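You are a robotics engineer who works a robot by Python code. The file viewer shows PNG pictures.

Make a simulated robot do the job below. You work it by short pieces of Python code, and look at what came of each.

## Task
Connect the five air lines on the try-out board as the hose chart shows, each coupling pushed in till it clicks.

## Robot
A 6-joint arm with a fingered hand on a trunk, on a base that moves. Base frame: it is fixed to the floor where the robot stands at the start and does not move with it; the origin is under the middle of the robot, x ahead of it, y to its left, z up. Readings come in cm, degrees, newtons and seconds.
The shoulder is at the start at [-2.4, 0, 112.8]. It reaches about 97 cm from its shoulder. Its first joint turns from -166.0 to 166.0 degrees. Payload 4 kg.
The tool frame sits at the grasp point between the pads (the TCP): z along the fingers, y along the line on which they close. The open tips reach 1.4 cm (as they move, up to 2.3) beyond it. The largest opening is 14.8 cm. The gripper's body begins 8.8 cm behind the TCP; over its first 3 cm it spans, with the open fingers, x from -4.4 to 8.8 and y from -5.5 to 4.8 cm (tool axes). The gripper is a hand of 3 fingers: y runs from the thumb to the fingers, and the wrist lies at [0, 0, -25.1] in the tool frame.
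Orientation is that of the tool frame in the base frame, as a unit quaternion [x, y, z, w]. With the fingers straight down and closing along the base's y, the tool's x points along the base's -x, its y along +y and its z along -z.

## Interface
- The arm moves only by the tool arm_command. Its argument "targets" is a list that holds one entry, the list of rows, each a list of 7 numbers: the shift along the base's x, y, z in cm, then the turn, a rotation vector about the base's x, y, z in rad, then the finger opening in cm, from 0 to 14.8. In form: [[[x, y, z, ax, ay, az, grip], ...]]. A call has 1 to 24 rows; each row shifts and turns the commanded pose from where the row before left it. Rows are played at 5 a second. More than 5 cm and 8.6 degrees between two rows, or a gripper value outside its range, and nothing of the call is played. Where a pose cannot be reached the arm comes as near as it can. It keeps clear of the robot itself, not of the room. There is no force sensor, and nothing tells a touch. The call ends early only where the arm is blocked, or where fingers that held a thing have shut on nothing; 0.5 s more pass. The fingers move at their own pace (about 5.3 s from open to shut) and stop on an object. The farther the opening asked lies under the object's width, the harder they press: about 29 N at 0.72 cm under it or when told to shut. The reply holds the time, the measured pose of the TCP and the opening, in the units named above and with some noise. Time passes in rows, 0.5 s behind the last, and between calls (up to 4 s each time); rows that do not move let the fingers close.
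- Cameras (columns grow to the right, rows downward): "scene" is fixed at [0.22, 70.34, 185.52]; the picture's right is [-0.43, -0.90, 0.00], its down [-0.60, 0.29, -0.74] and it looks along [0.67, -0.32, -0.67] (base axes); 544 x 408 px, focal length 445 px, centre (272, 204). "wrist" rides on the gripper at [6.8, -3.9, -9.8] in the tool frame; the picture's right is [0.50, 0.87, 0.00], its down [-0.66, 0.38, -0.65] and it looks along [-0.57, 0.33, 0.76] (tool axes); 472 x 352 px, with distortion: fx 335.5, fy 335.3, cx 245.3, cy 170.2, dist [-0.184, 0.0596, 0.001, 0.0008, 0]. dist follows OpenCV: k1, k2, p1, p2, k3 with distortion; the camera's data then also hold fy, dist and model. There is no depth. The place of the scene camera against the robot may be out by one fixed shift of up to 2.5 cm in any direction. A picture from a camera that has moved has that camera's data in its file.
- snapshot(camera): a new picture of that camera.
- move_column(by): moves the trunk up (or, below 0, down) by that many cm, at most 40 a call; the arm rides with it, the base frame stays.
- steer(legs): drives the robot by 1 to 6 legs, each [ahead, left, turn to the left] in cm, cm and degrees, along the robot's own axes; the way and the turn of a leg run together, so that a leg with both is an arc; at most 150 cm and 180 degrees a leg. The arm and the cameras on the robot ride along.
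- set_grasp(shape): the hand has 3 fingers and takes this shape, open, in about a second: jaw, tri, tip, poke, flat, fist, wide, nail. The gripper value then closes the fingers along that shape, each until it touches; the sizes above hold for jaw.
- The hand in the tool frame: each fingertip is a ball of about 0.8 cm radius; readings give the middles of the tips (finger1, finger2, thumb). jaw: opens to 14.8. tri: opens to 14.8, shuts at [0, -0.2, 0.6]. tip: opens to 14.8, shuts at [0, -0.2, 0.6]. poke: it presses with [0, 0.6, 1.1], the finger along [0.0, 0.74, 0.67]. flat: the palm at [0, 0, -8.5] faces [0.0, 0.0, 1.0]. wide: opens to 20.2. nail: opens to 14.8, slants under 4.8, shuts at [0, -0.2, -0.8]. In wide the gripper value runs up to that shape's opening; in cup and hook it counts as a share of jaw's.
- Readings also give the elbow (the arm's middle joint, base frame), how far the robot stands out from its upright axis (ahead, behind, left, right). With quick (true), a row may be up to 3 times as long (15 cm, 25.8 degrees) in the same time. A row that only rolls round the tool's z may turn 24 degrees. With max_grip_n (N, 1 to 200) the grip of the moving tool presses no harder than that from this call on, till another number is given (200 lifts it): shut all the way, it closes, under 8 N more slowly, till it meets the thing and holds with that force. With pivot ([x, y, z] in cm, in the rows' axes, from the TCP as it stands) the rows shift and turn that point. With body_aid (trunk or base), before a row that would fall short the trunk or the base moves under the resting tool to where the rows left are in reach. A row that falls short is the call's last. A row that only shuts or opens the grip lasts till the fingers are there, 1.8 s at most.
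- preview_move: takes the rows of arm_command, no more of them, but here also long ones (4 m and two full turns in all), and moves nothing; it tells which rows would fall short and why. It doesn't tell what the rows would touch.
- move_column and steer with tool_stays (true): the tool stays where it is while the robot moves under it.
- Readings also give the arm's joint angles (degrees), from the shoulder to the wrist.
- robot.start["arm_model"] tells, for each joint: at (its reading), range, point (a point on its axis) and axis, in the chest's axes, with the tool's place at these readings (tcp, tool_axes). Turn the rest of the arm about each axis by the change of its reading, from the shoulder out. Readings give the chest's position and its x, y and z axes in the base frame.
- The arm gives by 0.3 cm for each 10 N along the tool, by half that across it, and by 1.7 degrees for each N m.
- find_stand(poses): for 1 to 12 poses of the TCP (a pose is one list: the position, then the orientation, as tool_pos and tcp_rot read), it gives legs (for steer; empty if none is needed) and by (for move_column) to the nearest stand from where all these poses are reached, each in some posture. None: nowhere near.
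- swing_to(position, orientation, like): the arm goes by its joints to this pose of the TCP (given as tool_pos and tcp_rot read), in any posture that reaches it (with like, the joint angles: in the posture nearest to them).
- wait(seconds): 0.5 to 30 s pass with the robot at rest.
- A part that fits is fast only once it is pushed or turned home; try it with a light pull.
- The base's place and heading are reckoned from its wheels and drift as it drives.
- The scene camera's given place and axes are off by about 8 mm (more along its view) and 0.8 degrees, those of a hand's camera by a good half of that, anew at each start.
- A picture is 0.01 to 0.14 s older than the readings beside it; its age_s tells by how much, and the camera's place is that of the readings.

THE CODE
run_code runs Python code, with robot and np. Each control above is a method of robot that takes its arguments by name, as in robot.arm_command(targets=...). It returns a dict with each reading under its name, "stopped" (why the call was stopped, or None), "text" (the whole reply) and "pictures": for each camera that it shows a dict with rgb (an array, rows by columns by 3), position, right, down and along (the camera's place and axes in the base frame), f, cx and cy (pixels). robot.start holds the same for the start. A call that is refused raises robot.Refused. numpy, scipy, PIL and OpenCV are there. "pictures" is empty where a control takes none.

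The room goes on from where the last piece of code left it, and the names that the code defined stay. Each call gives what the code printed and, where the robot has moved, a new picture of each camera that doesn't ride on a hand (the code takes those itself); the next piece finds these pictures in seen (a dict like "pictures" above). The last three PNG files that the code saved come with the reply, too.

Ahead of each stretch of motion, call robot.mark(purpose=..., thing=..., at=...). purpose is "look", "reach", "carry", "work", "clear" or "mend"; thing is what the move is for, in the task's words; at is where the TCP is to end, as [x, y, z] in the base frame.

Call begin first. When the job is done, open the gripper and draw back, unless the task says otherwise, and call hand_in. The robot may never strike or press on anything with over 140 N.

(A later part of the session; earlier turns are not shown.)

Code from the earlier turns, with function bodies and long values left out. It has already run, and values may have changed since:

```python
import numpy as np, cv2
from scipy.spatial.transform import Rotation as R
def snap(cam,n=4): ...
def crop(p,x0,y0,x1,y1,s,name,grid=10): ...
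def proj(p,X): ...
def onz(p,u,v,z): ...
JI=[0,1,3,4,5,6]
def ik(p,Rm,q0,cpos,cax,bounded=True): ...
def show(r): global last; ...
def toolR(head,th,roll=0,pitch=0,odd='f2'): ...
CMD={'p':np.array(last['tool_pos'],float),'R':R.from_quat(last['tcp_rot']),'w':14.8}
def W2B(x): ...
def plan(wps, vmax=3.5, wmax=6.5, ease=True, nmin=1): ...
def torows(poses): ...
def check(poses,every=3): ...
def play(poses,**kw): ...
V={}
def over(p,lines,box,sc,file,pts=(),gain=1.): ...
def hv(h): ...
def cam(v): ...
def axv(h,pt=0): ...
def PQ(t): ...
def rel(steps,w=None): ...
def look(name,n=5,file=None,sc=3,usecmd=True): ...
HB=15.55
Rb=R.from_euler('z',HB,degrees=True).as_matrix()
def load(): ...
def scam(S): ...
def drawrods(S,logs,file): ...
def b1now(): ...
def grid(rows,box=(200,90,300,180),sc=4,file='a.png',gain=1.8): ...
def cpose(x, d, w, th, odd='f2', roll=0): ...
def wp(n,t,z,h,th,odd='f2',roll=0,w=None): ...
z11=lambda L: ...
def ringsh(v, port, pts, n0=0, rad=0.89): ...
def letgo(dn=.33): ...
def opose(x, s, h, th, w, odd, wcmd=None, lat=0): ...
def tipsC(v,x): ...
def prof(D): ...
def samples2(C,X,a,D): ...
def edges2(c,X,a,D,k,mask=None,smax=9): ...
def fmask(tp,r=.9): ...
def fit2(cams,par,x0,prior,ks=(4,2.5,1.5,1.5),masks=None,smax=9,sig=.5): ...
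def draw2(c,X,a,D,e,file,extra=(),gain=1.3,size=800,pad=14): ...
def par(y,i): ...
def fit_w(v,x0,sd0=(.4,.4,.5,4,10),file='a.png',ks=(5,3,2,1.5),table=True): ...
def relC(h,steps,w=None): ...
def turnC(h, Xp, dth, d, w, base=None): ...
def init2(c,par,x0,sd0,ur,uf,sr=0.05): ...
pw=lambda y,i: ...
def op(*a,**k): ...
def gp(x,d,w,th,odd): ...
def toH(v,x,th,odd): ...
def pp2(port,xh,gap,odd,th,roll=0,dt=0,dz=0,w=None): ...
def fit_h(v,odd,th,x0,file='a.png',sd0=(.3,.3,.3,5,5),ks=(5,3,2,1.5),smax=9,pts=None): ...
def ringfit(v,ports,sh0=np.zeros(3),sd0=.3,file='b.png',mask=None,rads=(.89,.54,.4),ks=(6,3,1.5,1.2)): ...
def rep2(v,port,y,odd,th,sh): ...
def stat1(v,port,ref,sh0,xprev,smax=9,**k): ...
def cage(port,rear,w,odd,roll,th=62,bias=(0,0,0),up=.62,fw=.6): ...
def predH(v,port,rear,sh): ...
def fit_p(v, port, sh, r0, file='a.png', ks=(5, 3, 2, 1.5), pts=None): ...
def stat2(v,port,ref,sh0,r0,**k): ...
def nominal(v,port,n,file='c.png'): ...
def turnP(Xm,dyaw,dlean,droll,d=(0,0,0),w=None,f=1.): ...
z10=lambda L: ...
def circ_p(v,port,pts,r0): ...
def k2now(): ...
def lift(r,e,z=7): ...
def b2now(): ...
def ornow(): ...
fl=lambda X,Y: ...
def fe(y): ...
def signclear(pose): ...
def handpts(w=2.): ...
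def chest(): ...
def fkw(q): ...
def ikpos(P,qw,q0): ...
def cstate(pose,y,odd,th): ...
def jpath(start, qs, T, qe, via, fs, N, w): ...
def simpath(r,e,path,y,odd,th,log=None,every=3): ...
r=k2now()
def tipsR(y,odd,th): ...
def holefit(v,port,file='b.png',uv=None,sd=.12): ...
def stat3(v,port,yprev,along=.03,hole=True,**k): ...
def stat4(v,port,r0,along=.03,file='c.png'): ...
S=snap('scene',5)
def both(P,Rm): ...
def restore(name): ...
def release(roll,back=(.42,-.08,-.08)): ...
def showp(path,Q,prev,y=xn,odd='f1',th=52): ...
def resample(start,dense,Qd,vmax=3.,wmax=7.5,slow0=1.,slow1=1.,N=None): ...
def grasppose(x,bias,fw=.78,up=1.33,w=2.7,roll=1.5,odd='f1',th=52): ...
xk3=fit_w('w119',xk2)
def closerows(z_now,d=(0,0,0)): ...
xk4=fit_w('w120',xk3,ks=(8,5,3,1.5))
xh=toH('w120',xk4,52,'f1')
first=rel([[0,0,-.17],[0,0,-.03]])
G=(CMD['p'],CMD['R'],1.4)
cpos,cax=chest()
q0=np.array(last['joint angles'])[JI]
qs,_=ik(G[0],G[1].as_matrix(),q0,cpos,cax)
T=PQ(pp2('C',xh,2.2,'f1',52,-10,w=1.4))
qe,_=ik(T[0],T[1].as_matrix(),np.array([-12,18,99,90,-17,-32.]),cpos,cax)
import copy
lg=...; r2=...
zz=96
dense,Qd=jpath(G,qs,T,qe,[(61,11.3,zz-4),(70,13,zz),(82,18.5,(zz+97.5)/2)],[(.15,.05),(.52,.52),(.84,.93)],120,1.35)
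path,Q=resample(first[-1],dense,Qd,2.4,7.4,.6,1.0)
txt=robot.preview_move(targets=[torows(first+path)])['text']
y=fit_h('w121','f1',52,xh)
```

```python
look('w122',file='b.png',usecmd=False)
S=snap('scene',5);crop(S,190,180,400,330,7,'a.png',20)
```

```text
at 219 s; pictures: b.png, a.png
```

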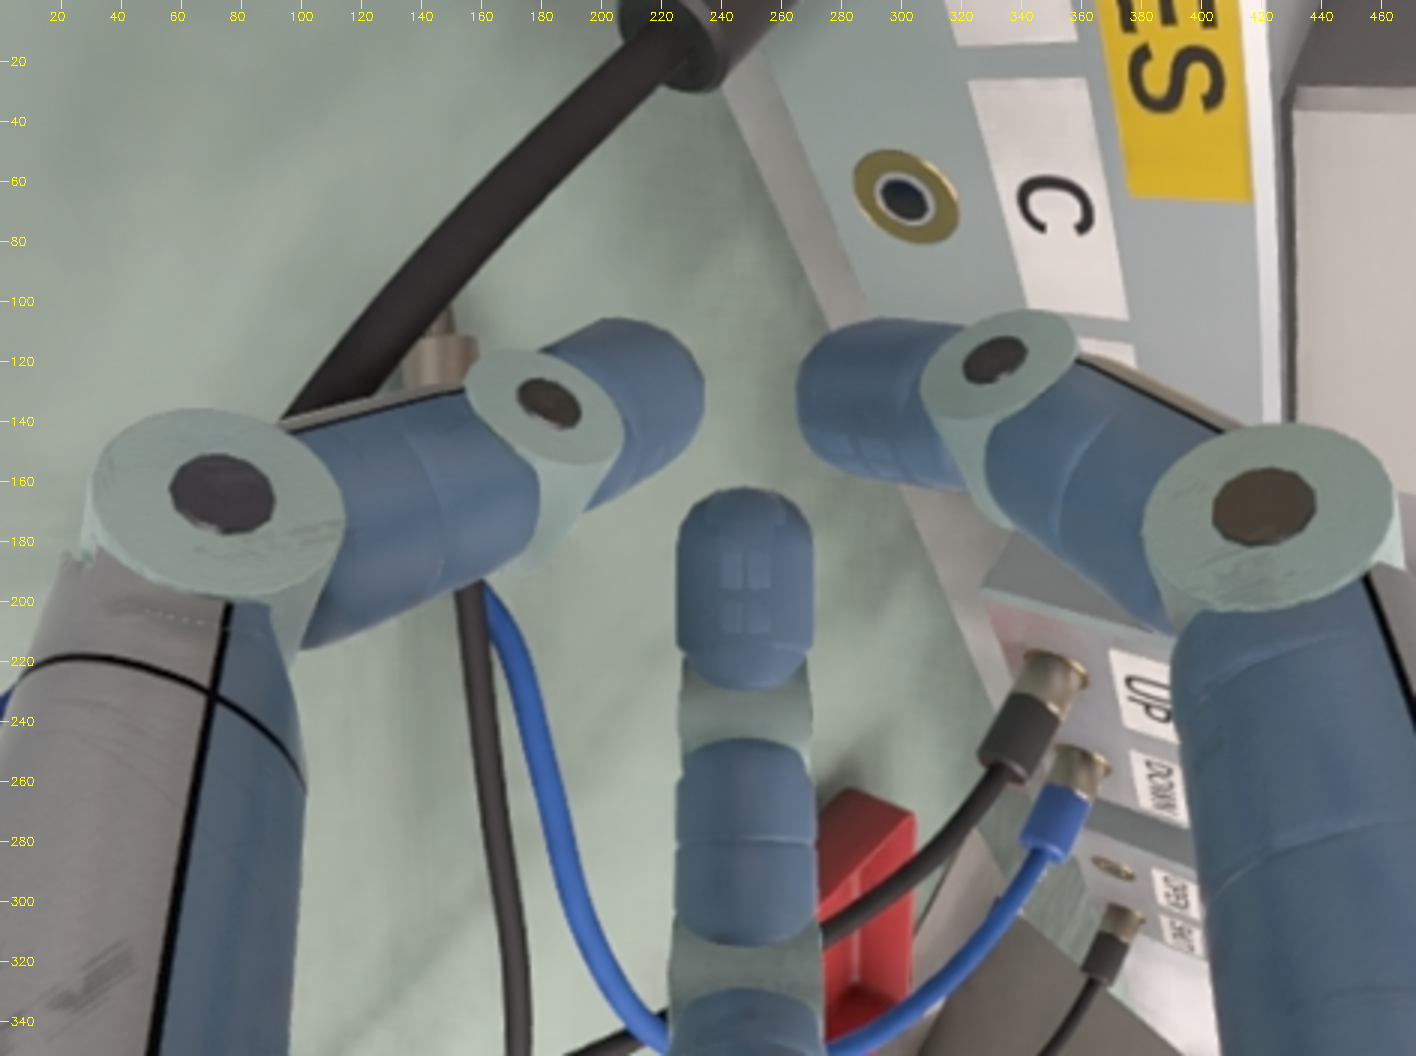

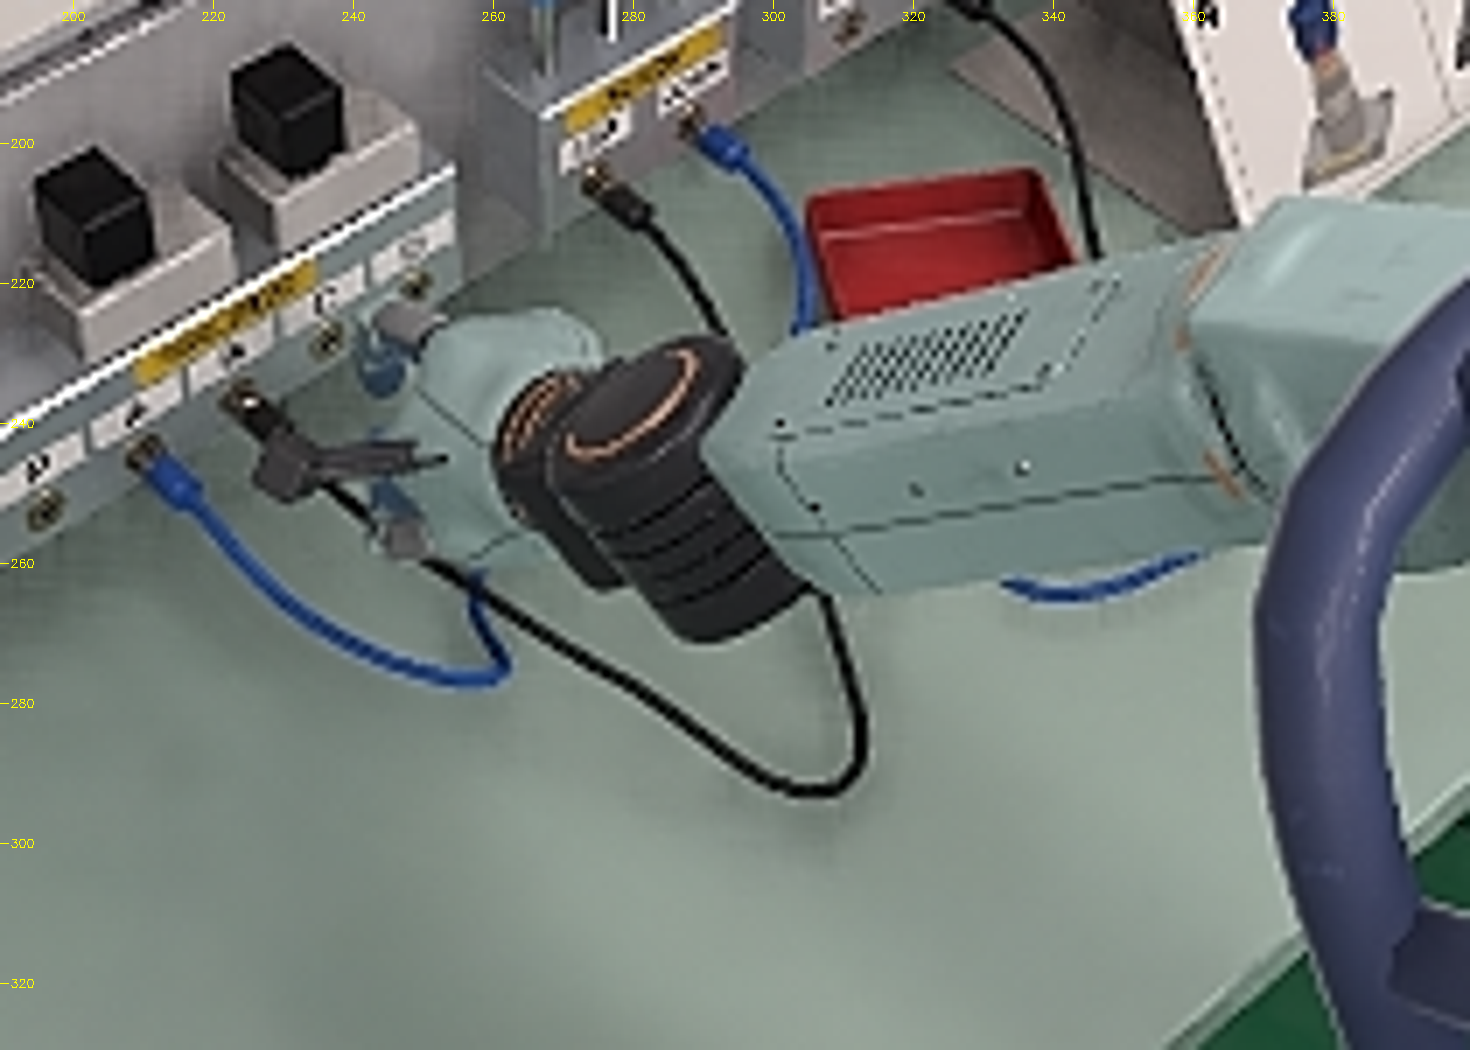

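```python
c=cam('w122');print(W2B(c['position']))
over(V['w122'],[],(100,70,220,230),8,'a.png',gain=1.5)
for uv in [(143,100),(147,113),(156,193),(165,270),(173,350)]:
    print(uv,[W2B(onz(c,*uv,z)).round(1)[:2].tolist() for z in (86,88,89,90,91)])
print('blue');
for uv in [(163,197),(180,240),(195,305),(220,345),(285,346),(330,318),(3,235)]:
    print(uv,[W2B(onz(c,*uv,z)).round(1)[:2].tolist() for z in (86,88,90,92,94)])
print([k for k in V if k[0]!='w'])
over(V['w98'],[],(0,0,472,352),3,'b.png',gain=1.4);over(V['w85'],[],(0,0,472,352),3,'c.png',gain=1.4)
```

```text
[ 81.489  28.104 102.3  ]
(143, 100) [[88.6, 20.0], [87.7, 21.0], [87.3, 21.5], [86.8, 22.0], [86.4, 22.5]]
(147, 113) [[88.3, 19.3], [87.4, 20.3], [87.0, 20.9], [86.6, 21.4], [86.2, 22.0]]
(156, 193) [[85.4, 15.2], [84.9, 16.8], [84.7, 17.6], [84.5, 18.4], [84.2, 19.1]]
(165, 270) [[82.0, 10.6], [82.0, 12.7], [81.9, 13.8], [81.9, 14.9], [81.9, 15.9]]
(173, 350) [[77.3, 4.6], [77.8, 7.5], [78.1, 9.0], [78.3, 10.4], [78.6, 11.8]]
blue
(163, 197) [[85.6, 14.5], [85.1, 16.2], [84.6, 17.9], [84.1, 19.5], [83.6, 21.2]]
(180, 240) [[84.3, 11.0], [83.9, 13.1], [83.6, 15.2], [83.2, 17.3], [82.9, 19.4]]
(195, 305) [[81.2, 5.4], [81.2, 8.2], [81.2, 11.0], [81.3, 13.8], [81.3, 16.5]]
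(220, 345) [[79.3, -1.4], [79.5, 2.3], [79.8, 5.9], [80.1, 9.5], [80.4, 13.1]]
(285, 346) [[82.6, -16.4], [82.5, -11.0], [82.3, -5.5], [82.2, -0.0], [82.1, 5.4]]
(330, 318) [[90.4, -29.1], [89.3, -22.1], [88.2, -15.1], [87.1, -8.0], [86.0, -1.0]]
(3, 235) [[78.8, 20.9], [79.1, 21.8], [79.5, 22.7], [79.8, 23.6], [80.1, 24.5]]
['s0']
at 219 s; pictures: a.png, b.png, c.png
```

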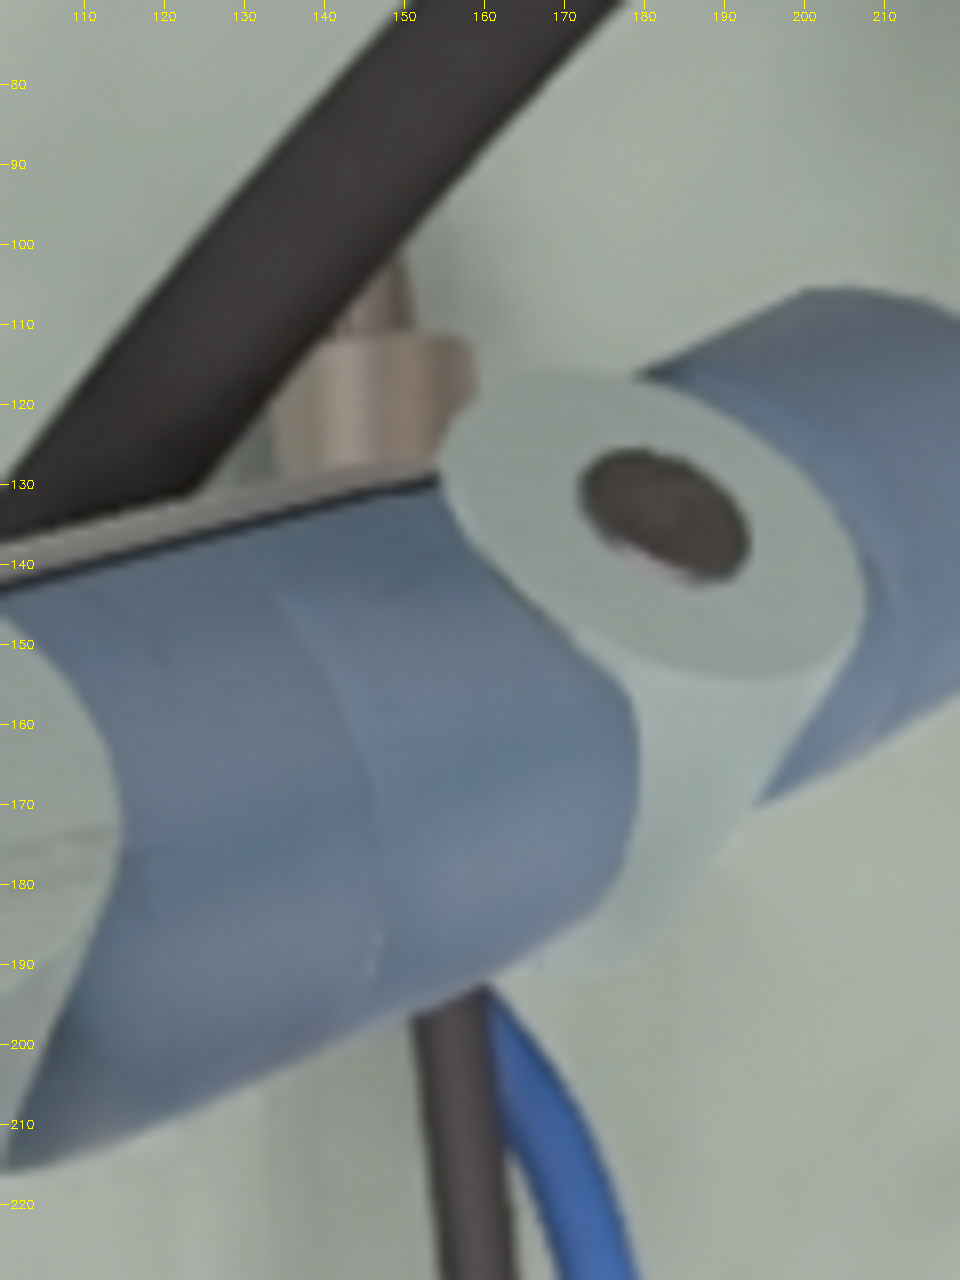

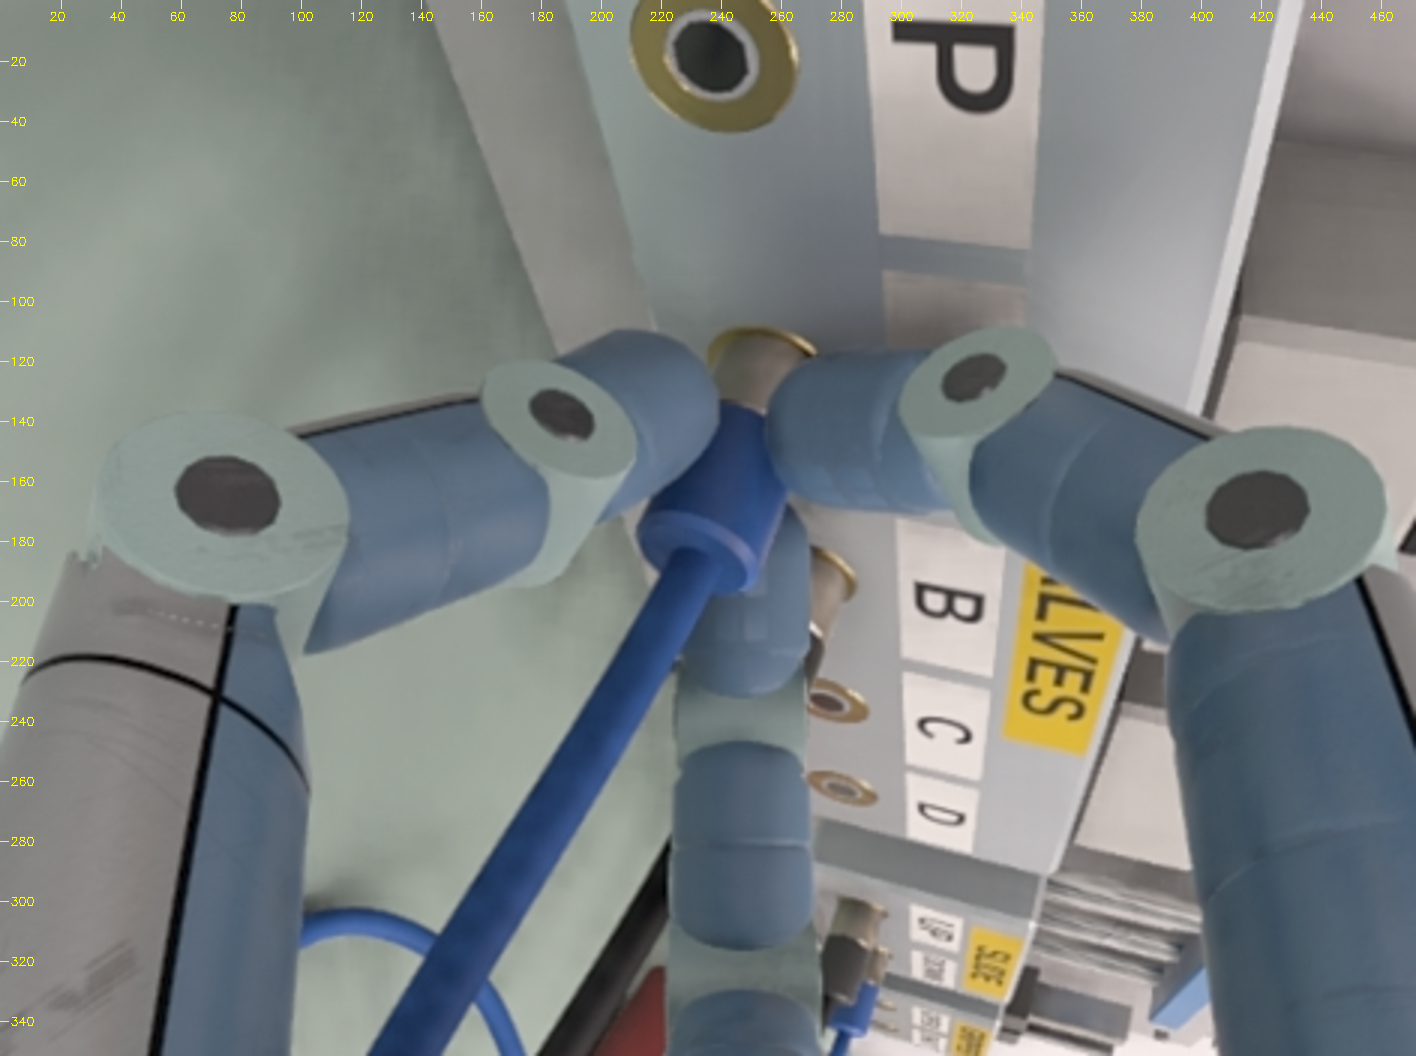

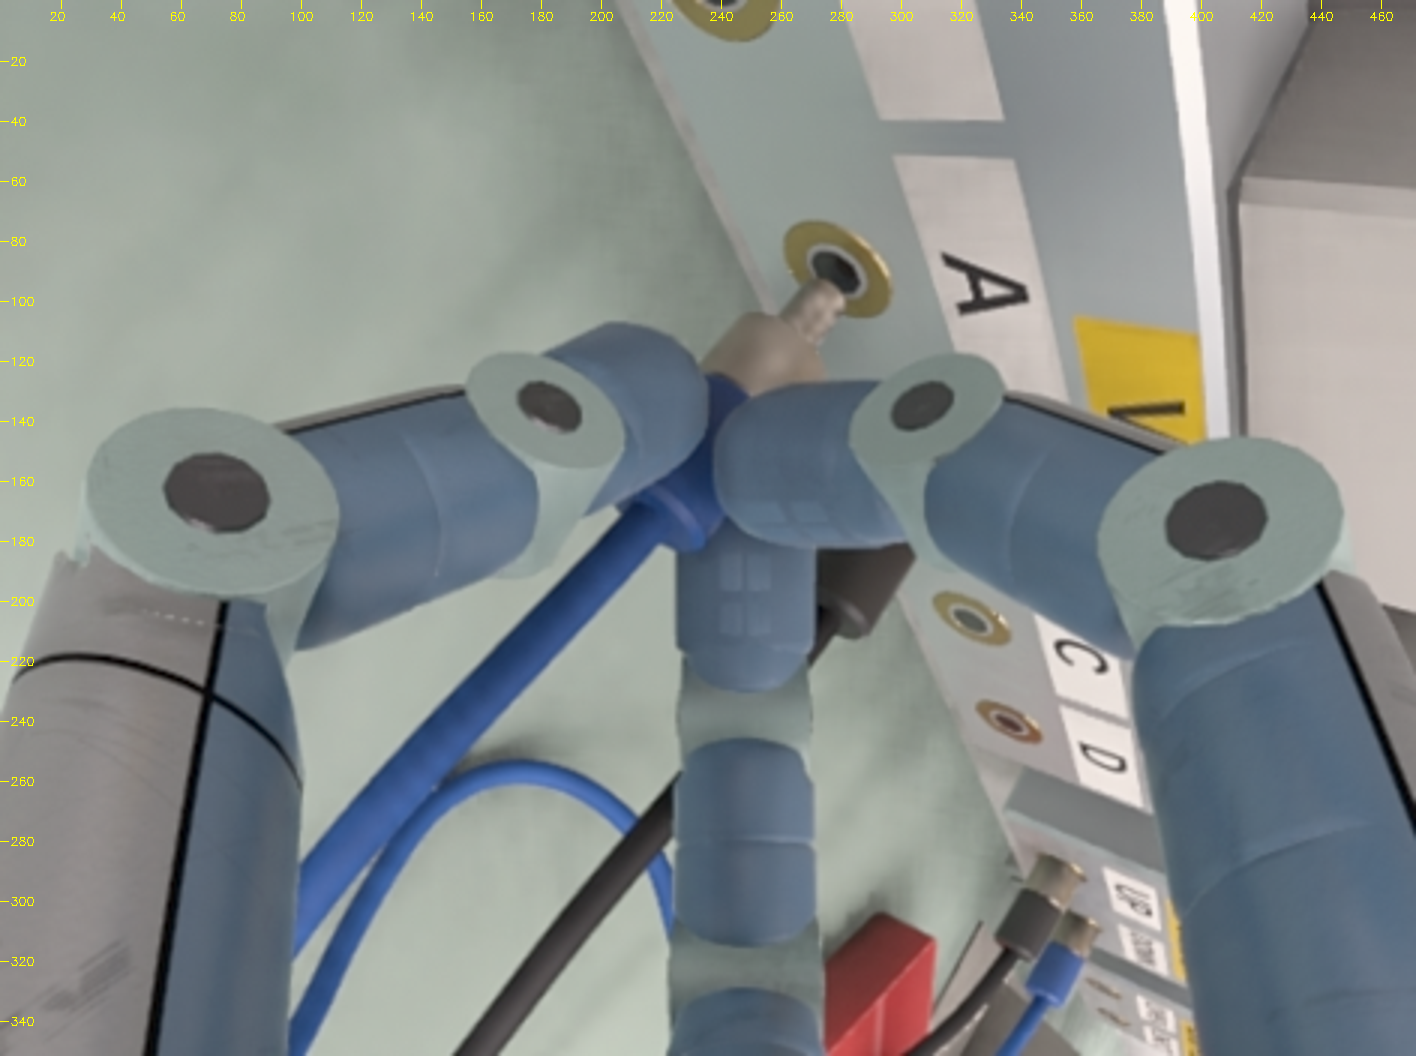

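```python
Xf=onz(c,146.5,113,85.8);xk=np.r_[Xf-2.98*axv(HB+50,-13),HB+50,-13]
xk=fit_w('w122',xk,sd0=(.6,.6,.6,8,10),ks=(4,3,2,1.5))
# hoses near by, by triangulation of wrist and scene pictures
def tri_curve(ca,pa,cb,pb):
    pb=np.array(pb,float);pb=np.vstack([np.linspace(a,b,20) for a,b in zip(pb[:-1],pb[1:])]);out=[]
    for uv in pa:
        X=np.array([onz(ca,*uv,z) for z in np.arange(85.3,95,.05)]);d=np.linalg.norm(proj(cb,X)[:,None]-pb[None],axis=2).min(1);i=d.argmin();out.append(W2B(X[i]));print(uv,out[-1].round(1),d[i].round(1))
    return np.array(out)
cs=scam(S)
print('k1 UP leg');k1u=tri_curve(c,[(332,258),(315,280),(295,298),(275,311),(200,350)],cs,[(282,211),(289,221),(296,237),(302,254),(308,270),(312,285),(310,291)])
print('k1 B leg');k1b=tri_curve(c,[(220,12),(180,48),(140,90),(110,128)],cs,[(231,243),(245,256),(262,268),(280,280),(297,290),(305,292)])
print('b1');b1p=tri_curve(c,[(163,197),(172,215),(180,240),(187,275),(195,305),(208,332),(220,345),(285,346),(330,318)],cs,[(257,268),(259,259),(265,251),(275,246),(288,243),(297,237),(303,227),(304,216),(300,207),(295,202)])
print('b1 low',[W2B(onz(cam('w85'),*uv,85.4)).round(1) for uv in [(150,262),(170,256),(195,262)]])
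```

```text
coupling [86.482 16.947 86.464] heading,pitch [ 66.1 -13.7] sd [0.313 0.581 0.326 5.18  6.838] rms 0.2 n 4
k1 UP leg
(332, 258) [89.   5.5 94.1] 0.2
(315, 280) [86.9  6.  93.9] 0.1
(295, 298) [85.1  6.3 93.3] 0.3
(275, 311) [83.7  6.7 92.7] 0.2
(200, 350) [79.   8.3 90.3] 0.4
k1 B leg
(220, 12) [88.3 24.7 95. ] 0.5
(180, 48) [86.4 24.7 95. ] 0.3
(140, 90) [85.1 24.4 94.3] 0.2
(110, 128) [84.5 22.9 91.5] 0.1
b1
(163, 197) [85.3 15.5 87.1] 0.1
(172, 215) [84.8 14.6 87.7] 0.0
(180, 240) [83.8 14.  88.8] 0.1
(187, 275) [82.3 14.3 90.9] 0.1
(195, 305) [81.3 13.  91.4] 0.1
(208, 332) [80.4 10.4 91.4] 0.0
(220, 345) [80.1  9.3 91.9] 0.1
(285, 346) [82.1  3.4 93.2] 0.1
(330, 318) [85.7  1.1 94.6] 0.1
b1 low [array([83.7, 20. , 85.4]), array([84.9, 18.8, 85.4]), array([85.8, 16.1, 85.4])]
at 219 s; pictures: scene, a.png
```

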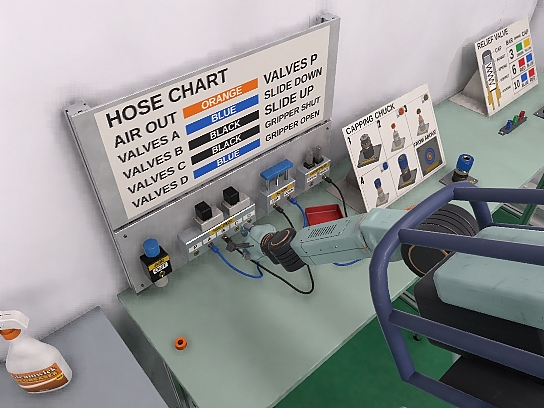

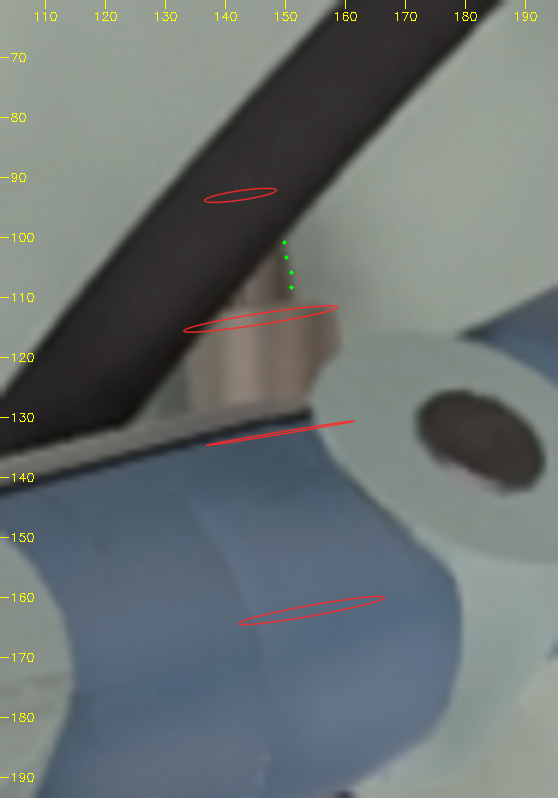

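```python
xk=np.r_[Xf-2.98*axv(HB+47,-17),HB+47,-17]
HO=np.vstack([np.linspace(a,b,8) for L in ([(92,5.5,94.2),(89,5.5,94.1),(85.1,6.3,93.3),(79,8.3,90.3),(72,11,86.5)],[(92,24.3,94.2),(89,24.3,94.2),(85,23.8,93.3),(79,21.8,90.3),(72,18.5,86.5)],[(83.7,20,85.4),(85,18.5,85.4),(85.3,15.5,86.8),(83.8,13.8,88.6),(81.3,12,90.7),(80.2,9,91.8),(82.1,3.4,93.2),(85.7,1,94.2),(92,.1,94.2)]) for a,b in zip(L[:-1],L[1:])])
def hoseclear(p):
    X=(p[0]+p[1].apply(handpts(p[2])))@Rb;d=np.linalg.norm(X[:,None]-HO[None],axis=2).min(0);return round(d.min()-.3,1),HO[d.argmin()].round(0).tolist()
t=cpose(xk,[.7,0,0],3.1,54,'f1');pre=PQ((t[0]-t[1][:,2]*2.5+[0,0,1.8],t[1],3.1))
G=(CMD['p'],CMD['R'],1.4);cpos,cax=chest();q0=np.array(last['joint angles'])[JI];qs,_=ik(G[0],G[1].as_matrix(),q0,cpos,cax)
qe,e=ik(pre[0],pre[1].as_matrix(),np.array([5,25,90,60,50,-70.]),cpos,cax);print(qs,qe,e,W2B(pre[0]))
dense,Qd=jpath(G,qs,pre,qe,[(85.2,18,94.8)],[(.55,.7)],100,3.1);dense=[(a,b,min(3.1,1.4+i*.04)) for i,(a,b,_) in enumerate(dense)]
path,Q=resample(G,dense,Qd,2.,7.,1,.8);showp(path,Q,G);print([hoseclear(p) for p in path]);print([((p[0]+p[1].apply(handpts(p[2])))@Rb)[:,0].max().round(1) for p in path])
txt=robot.preview_move(targets=[torows(path)])['text'];print(txt);assert 'every row' in txt
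assert max(((p[0]+p[1].apply(handpts(p[2])))@Rb)[:,0].max() for p in path)<91
robot.mark(purpose='mend',thing='black hose coupling that slipped',at=pre[0].round(1).tolist())
play(path)
look('w123',file='b.png',usecmd=False);S=snap('scene',5);crop(S,220,200,320,290,12,'a.png',10)
```

```text
[-13.828  14.728 104.566  81.98  -20.082 -22.259] [  7.47   25.086  84.08   45.905  45.258 -23.369] 8.113280155302226e-14 [86.032 16.698 91.114]
[85.4 19.6 94.3] [ 5. -0. -9.] [-10.  13. 106.  77. -12. -22.] sign 32.5 zmin 93.4 step 0.5 6.4
[85.1 19.1 94.3] [11. -2. -8.] [ -7.  12. 106.  73.  -3. -23.] sign 31.5 zmin 93.3 step 0.5 6.4
[84.8 18.7 94.2] [17. -3. -7.] [ -4.  12. 105.  68.   6. -23.] sign 30.6 zmin 93.1 step 0.5 6.4
[84.6 18.2 94.2] [23. -5. -6.] [ -0.  13. 103.  63.  14. -23.] sign 29.6 zmin 93.0 step 0.5 6.4
[84.5 17.7 94. ] [29. -7. -5.] [  2.  14. 100.  58.  23. -23.] sign 27.6 zmin 92.8 step 0.5 6.4
[84.6 17.1 93.7] [ 35. -10.  -4.] [  5.  17.  96.  54.  31. -23.] sign 25.7 zmin 92.5 step 0.6 6.4
[84.8 16.6 92.5] [ 41. -12.  -2.] [  6.  20.  90.  50.  38. -23.] sign 23.6 zmin 91.3 step 1.3 6.4
[85.1 16.2 91.2] [ 45. -14.  -1.] [  7.  23.  86.  47.  43. -23.] sign 21.9 zmin 90.1 step 1.4 4.2
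[85.4 16.  90.4] [ 47. -15.   0.] [  7.  25.  84.  46.  45. -23.] sign 20.9 zmin 89.2 step 0.9 2.1
[(np.float64(1.4), [84.0, 24.0, 93.0]), (np.float64(1.8), [83.0, 23.0, 92.0]), (np.float64(2.1), [84.0, 24.0, 93.0]), (np.float64(2.4), [83.0, 23.0, 92.0]), (np.float64(2.7), [83.0, 23.0, 92.0]), (np.float64(3.2), [82.0, 23.0, 92.0]), (np.float64(3.2), [84.0, 7.0, 93.0]), (np.float64(2.7), [84.0, 7.0, 93.0]), (np.float64(2.3), [84.0, 15.0, 88.0])]
[np.float64(88.2), np.float64(88.0), np.float64(87.8), np.float64(87.7), np.float64(87.6), np.float64(87.6), np.float64(87.8), np.float64(88.1), np.float64(88.3)]
every row is in reach
fingertips at the last pose, as now bent (base frame): [[79.1, 40.5, 91.6], [79.3, 38.3, 90.2], [77.1, 39.5, 90.2]]
stopped None | t 221.6 pos [78.29, 39.06, 91.09] rot [0.656, 0.685, 0.304, -0.089] w 3.17 
 tips [[2.07, 1.02, 0.56], [-2.06, 1.24, 0.59], [0.05, -2.42, 0.62]] q [7.6, 24.8, 0.0, 84.4, 46.0, 45.3, -23.5]
 err(board) [-0.14 -0.06 -0.02] [-0.01  0.08 -0.06]
at 222 s; pictures: scene, b.png, a.png
```

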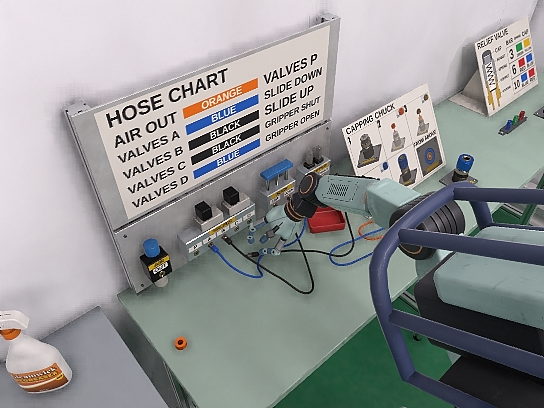

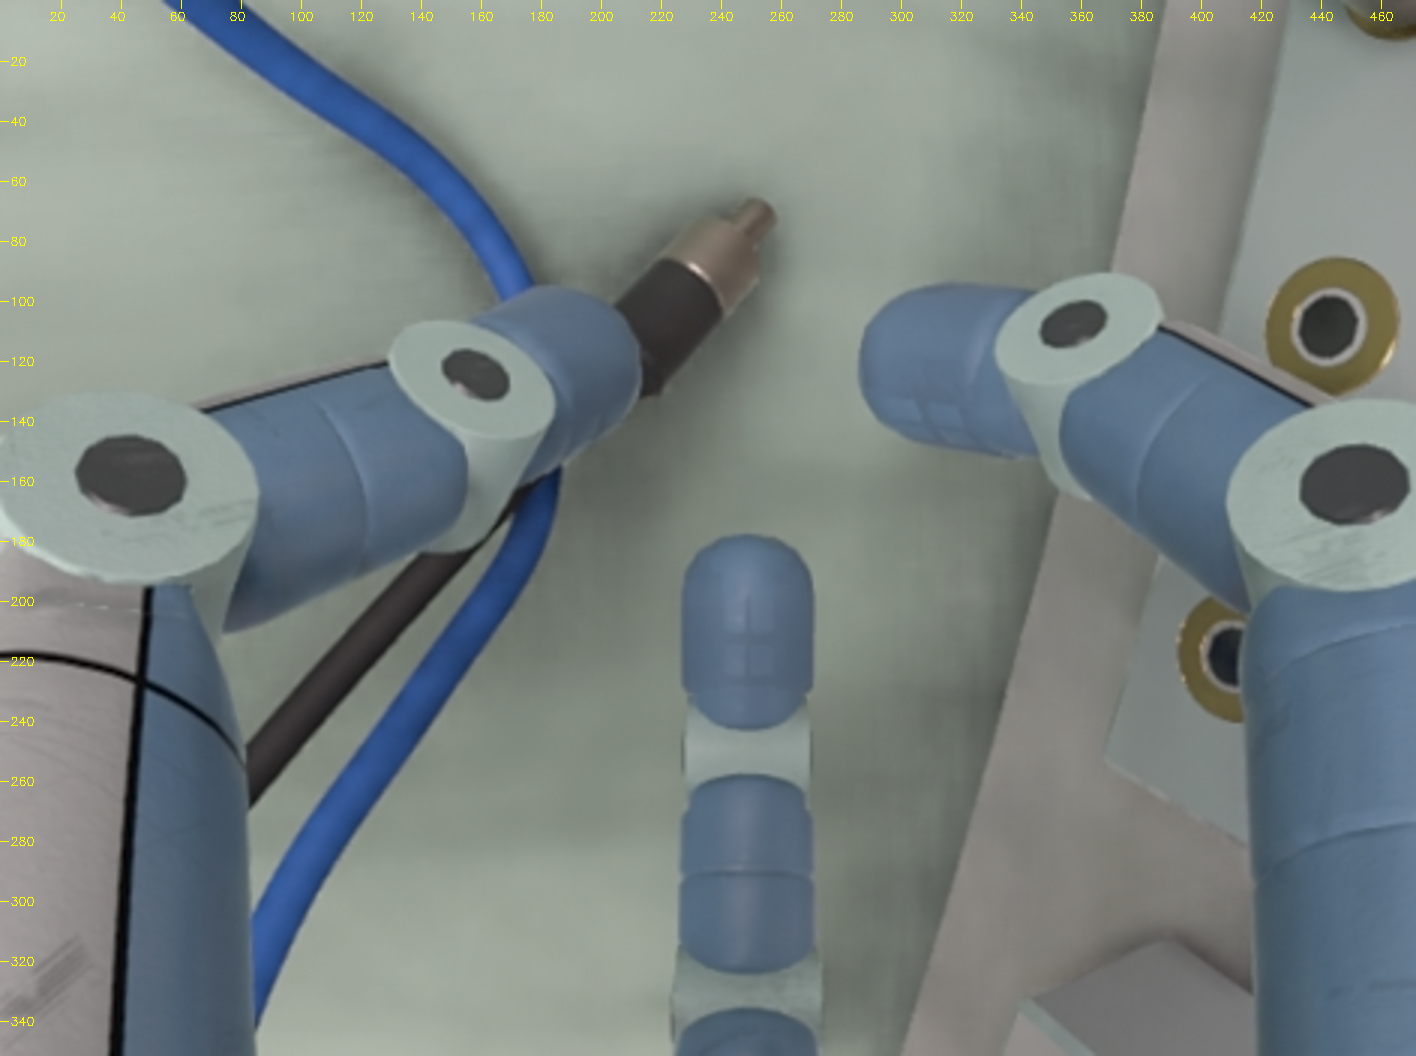

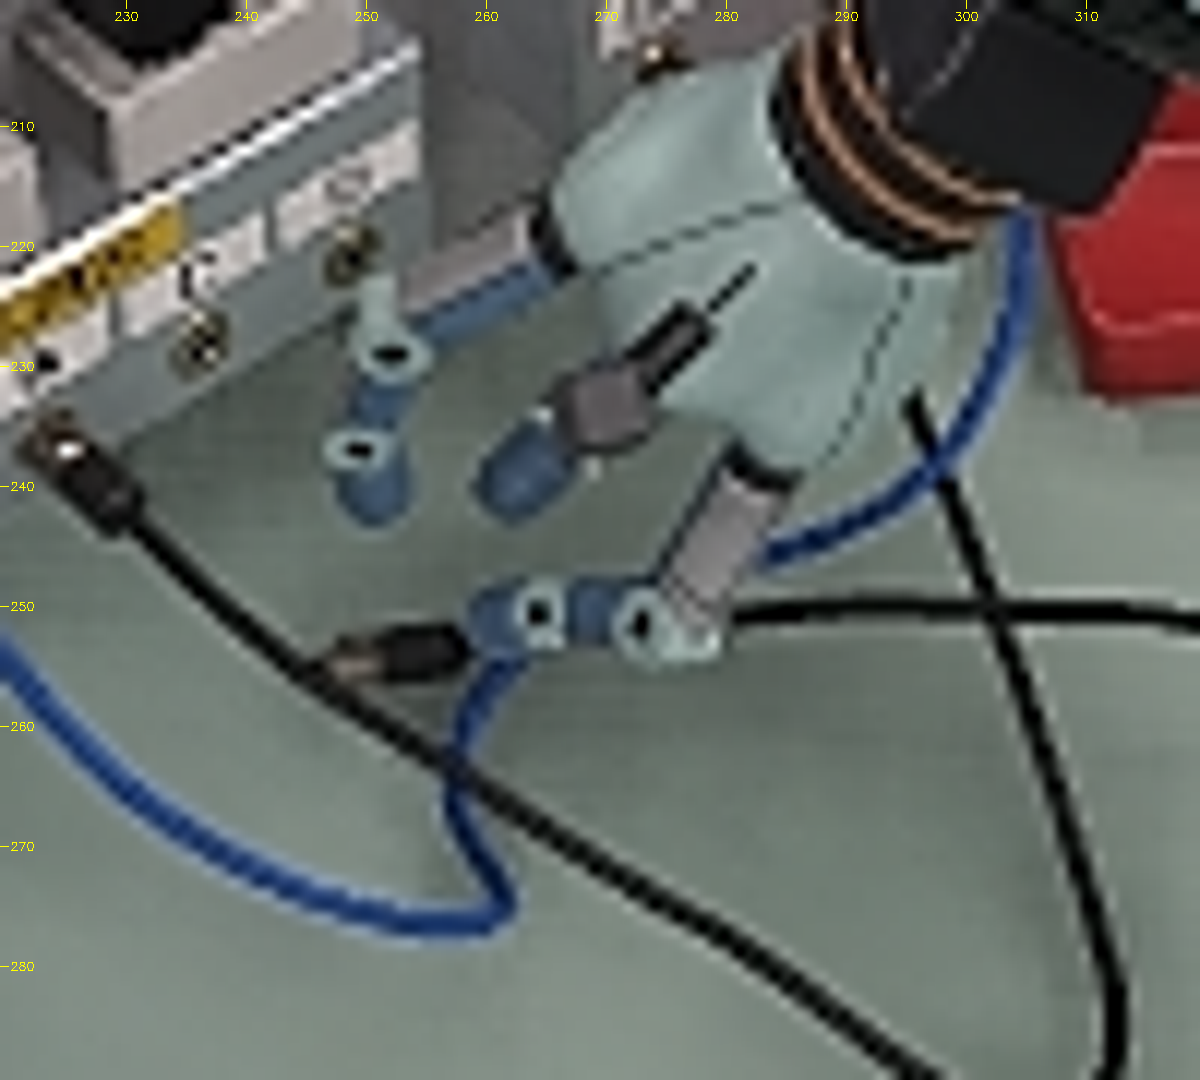

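```python
c3=cam('w123');x1=init2(c3,pw,xk,np.array((.6,.6,.4,8,6)),(208,124),(243,81))
xk2=fit_w('w123',x1,ks=(5,3,2,1.5))
print('in w122',proj(cam('w122'),np.array([xk2[:3]+s*axv(*xk2[3:]) for s in (2.98,-2)])).round(1),'seen (146.5,113),(156,193)')
print('in scene',proj(scam(S),np.array([xk2[:3]+s*axv(*xk2[3:]) for s in (0,1.84,2.98)])).round(1))
cs=scam(S)
print('b1');tri_curve(c3,[(100,24),(140,52),(160,74),(172,94),(182,160),(172,187),(140,233),(100,290),(82,325)],cs,[(262,275),(258,267),(258,261),(262,255),(270,250),(283,245.5),(291,243),(298,238),(303,228)])
print('k2');tri_curve(c3,[(175,163),(145,190),(115,222),(85,255)],cs,[(259,253.3),(270,252),(281,251),(300,250),(320,251)])
tri_curve(c3,[(175,163),(145,190),(115,222),(85,255)],cam('w122'),[(153,160),(156,193),(165,270),(173,350)])
tri_curve(c3,[(182,160),(172,187),(140,233),(100,290),(82,325)],cam('w122'),[(155,188),(163,197),(172,215),(180,240),(187,275),(195,305),(208,332),(220,345)]);
```

```text
coupling [86.29  17.225 86.564] heading,pitch [ 60.  -16.6] sd [0.03  0.01  0.051 0.276 0.402] rms 0.68 n 86
in w122 [[145.1 112.4]
 [155.5 198.2]] seen (146.5,113),(156,193)
in scene [[257.8 253.6]
 [251.8 254.5]
 [248.1 255. ]]
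b1
(100, 24) [80.3 19.9 93.5] 0.0
(140, 52) [83.  19.9 86.1] 0.0
(160, 74) [83.9 19.1 86.3] 0.0
(172, 94) [84.9 18.3 85.5] 0.0
(182, 160) [85.9 15.1 85.3] 0.0
(172, 187) [85.1 14.  86.3] 0.2
(140, 233) [83.1 12.9 88.6] 0.3
(100, 290) [81.3 11.7 90.3] 0.1
(82, 325) [80.6 10.6 90.6] 0.1
k2
(175, 163) [85.  15.3 86.7] 0.1
(145, 190) [83.5 14.4 87.6] 0.0
(115, 222) [82.2 13.2 88.1] 0.2
(85, 255) [81.  11.9 88.2] 0.1
(175, 163) [85.2 15.1 86.2] 0.3
(145, 190) [83.3 14.5 88. ] 0.4
(115, 222) [82.1 13.3 88.3] 0.1
(85, 255) [81.  12.1 88.5] 0.5
(182, 160) [85.5 15.3 86.2] 0.0
(172, 187) [83.9 15.1 89.4] 0.2
(140, 233) [82.6 13.7 90. ] 0.2
(100, 290) [80.6 14.5 94.1] 0.1
(82, 325) [80.4 12.1 92.4] 1.7
at 222 s; pictures: scene, a.png
```

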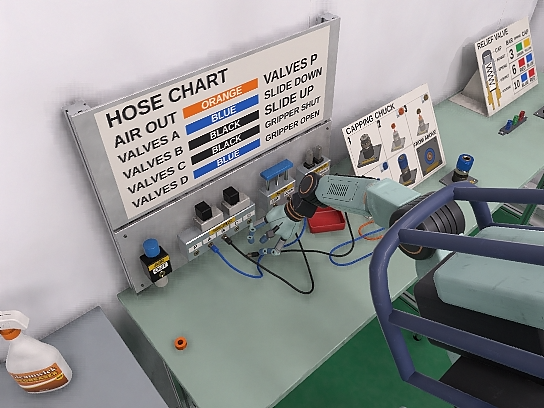

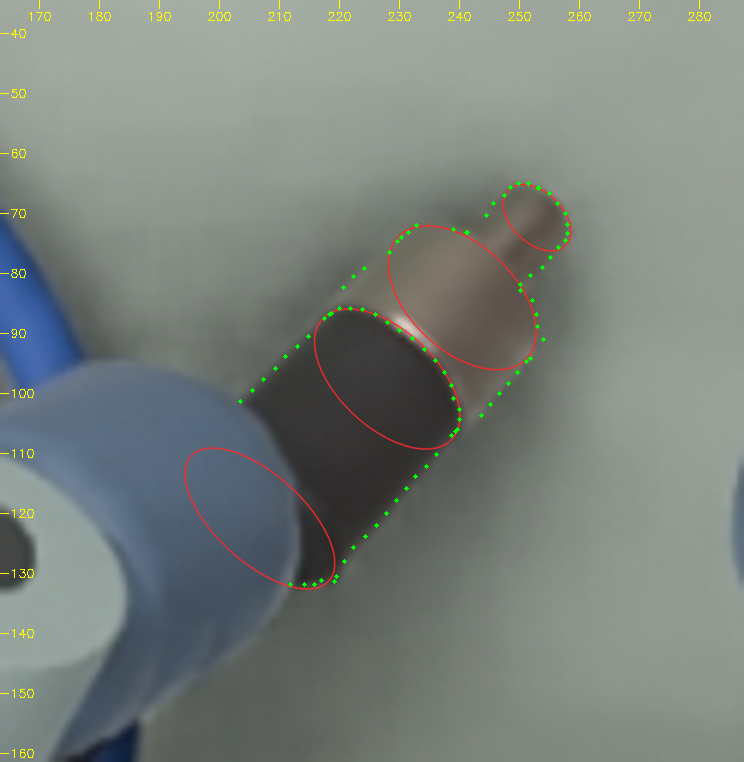

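```python
def gpose(x,fw,up,w,th,roll=0,odd='f1',bias=np.zeros(3),left=0):
    A=R.from_euler('ZY',[x[3],-x[4]],degrees=True).as_matrix();return (x[:3]+A@[fw,left,up]+bias,toolR(x[3],th,roll,-x[4],odd),w)
TH=57;bias=CMD['p']-V['w123']['P'];print(W2B(bias));bias[2]=-.06
t=gpose(xk2,.85,.88,2.7,TH,3,bias=bias);print(hoseclear(PQ(t)),W2B(t[0]))
mid=(t[0]+[0,0,1.2]+hv(xk2[3])*.1,t[1],2.75)
path=plan([mid,t],vmax=1.2);check(path)
robot.mark(purpose='mend',thing='black hose coupling that slipped',at=t[0].round(1).tolist())
play(path)
look('w124',file='b.png',usecmd=False);xk3=fit_w('w124',xk2,ks=(8,5,3,1.5));tipsC('w124',xk3);y=toH('w124',xk3,TH,'f1');print(load(),y,V['w124']['P']);tipsR(y,'f1',TH)
```

```text
[ 0.088 -0.022 -0.001]
(np.float64(-0.1), [85.0, 18.0, 85.0]) [87.139 17.949 87.105]
2 tcp [87.2 18.  88.8] cam [80.4 20.3 99.1] wr [ 76.2   6.2 108. ] q [  7.  28.  85.  53.  42. -26.] e 0.0 dq 3
4 tcp [87.1 17.9 87.1] cam [80.4 20.2 97.4] wr [ 76.    6.  106.2] q [  7.  29.  86.  56.  41. -29.] e 0.0 dq 1
stopped None | t 222.9 pos [79.14, 40.55, 87.09] rot [0.673, 0.654, 0.328, -0.111] w 2.68 
 tips [[1.81, 1.02, 0.59], [-1.83, 1.1, 0.6], [0.01, -2.21, 0.6]] q [7.0, 28.8, 0.0, 86.2, 55.8, 41.3, -29.1]
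 err(board) [-0.03 -0.1  -0.01] [0.06 0.02 0.34]
coupling [86.186 17.305 86.576] heading,pitch [ 59.3 -16.5] sd [0.024 0.008 0.041 0.247 0.339] rms 0.69 n 85
tips in coupling [[2.43, -0.14, 2.29], [0.74, -1.94, -0.5], [0.66, 1.78, -0.31]] z [3.06 0.85 1.06]
0 [-0.88   0.136 -0.806 -0.899  0.118] [79.078 40.617 87.09 ]
read tips in coupling [[2.51, -0.07, 2.22], [0.85, -1.99, -0.39], [0.76, 1.8, -0.44]] D [2.22 2.03 1.85]
at 223 s; pictures: scene, b.png, a.png
```

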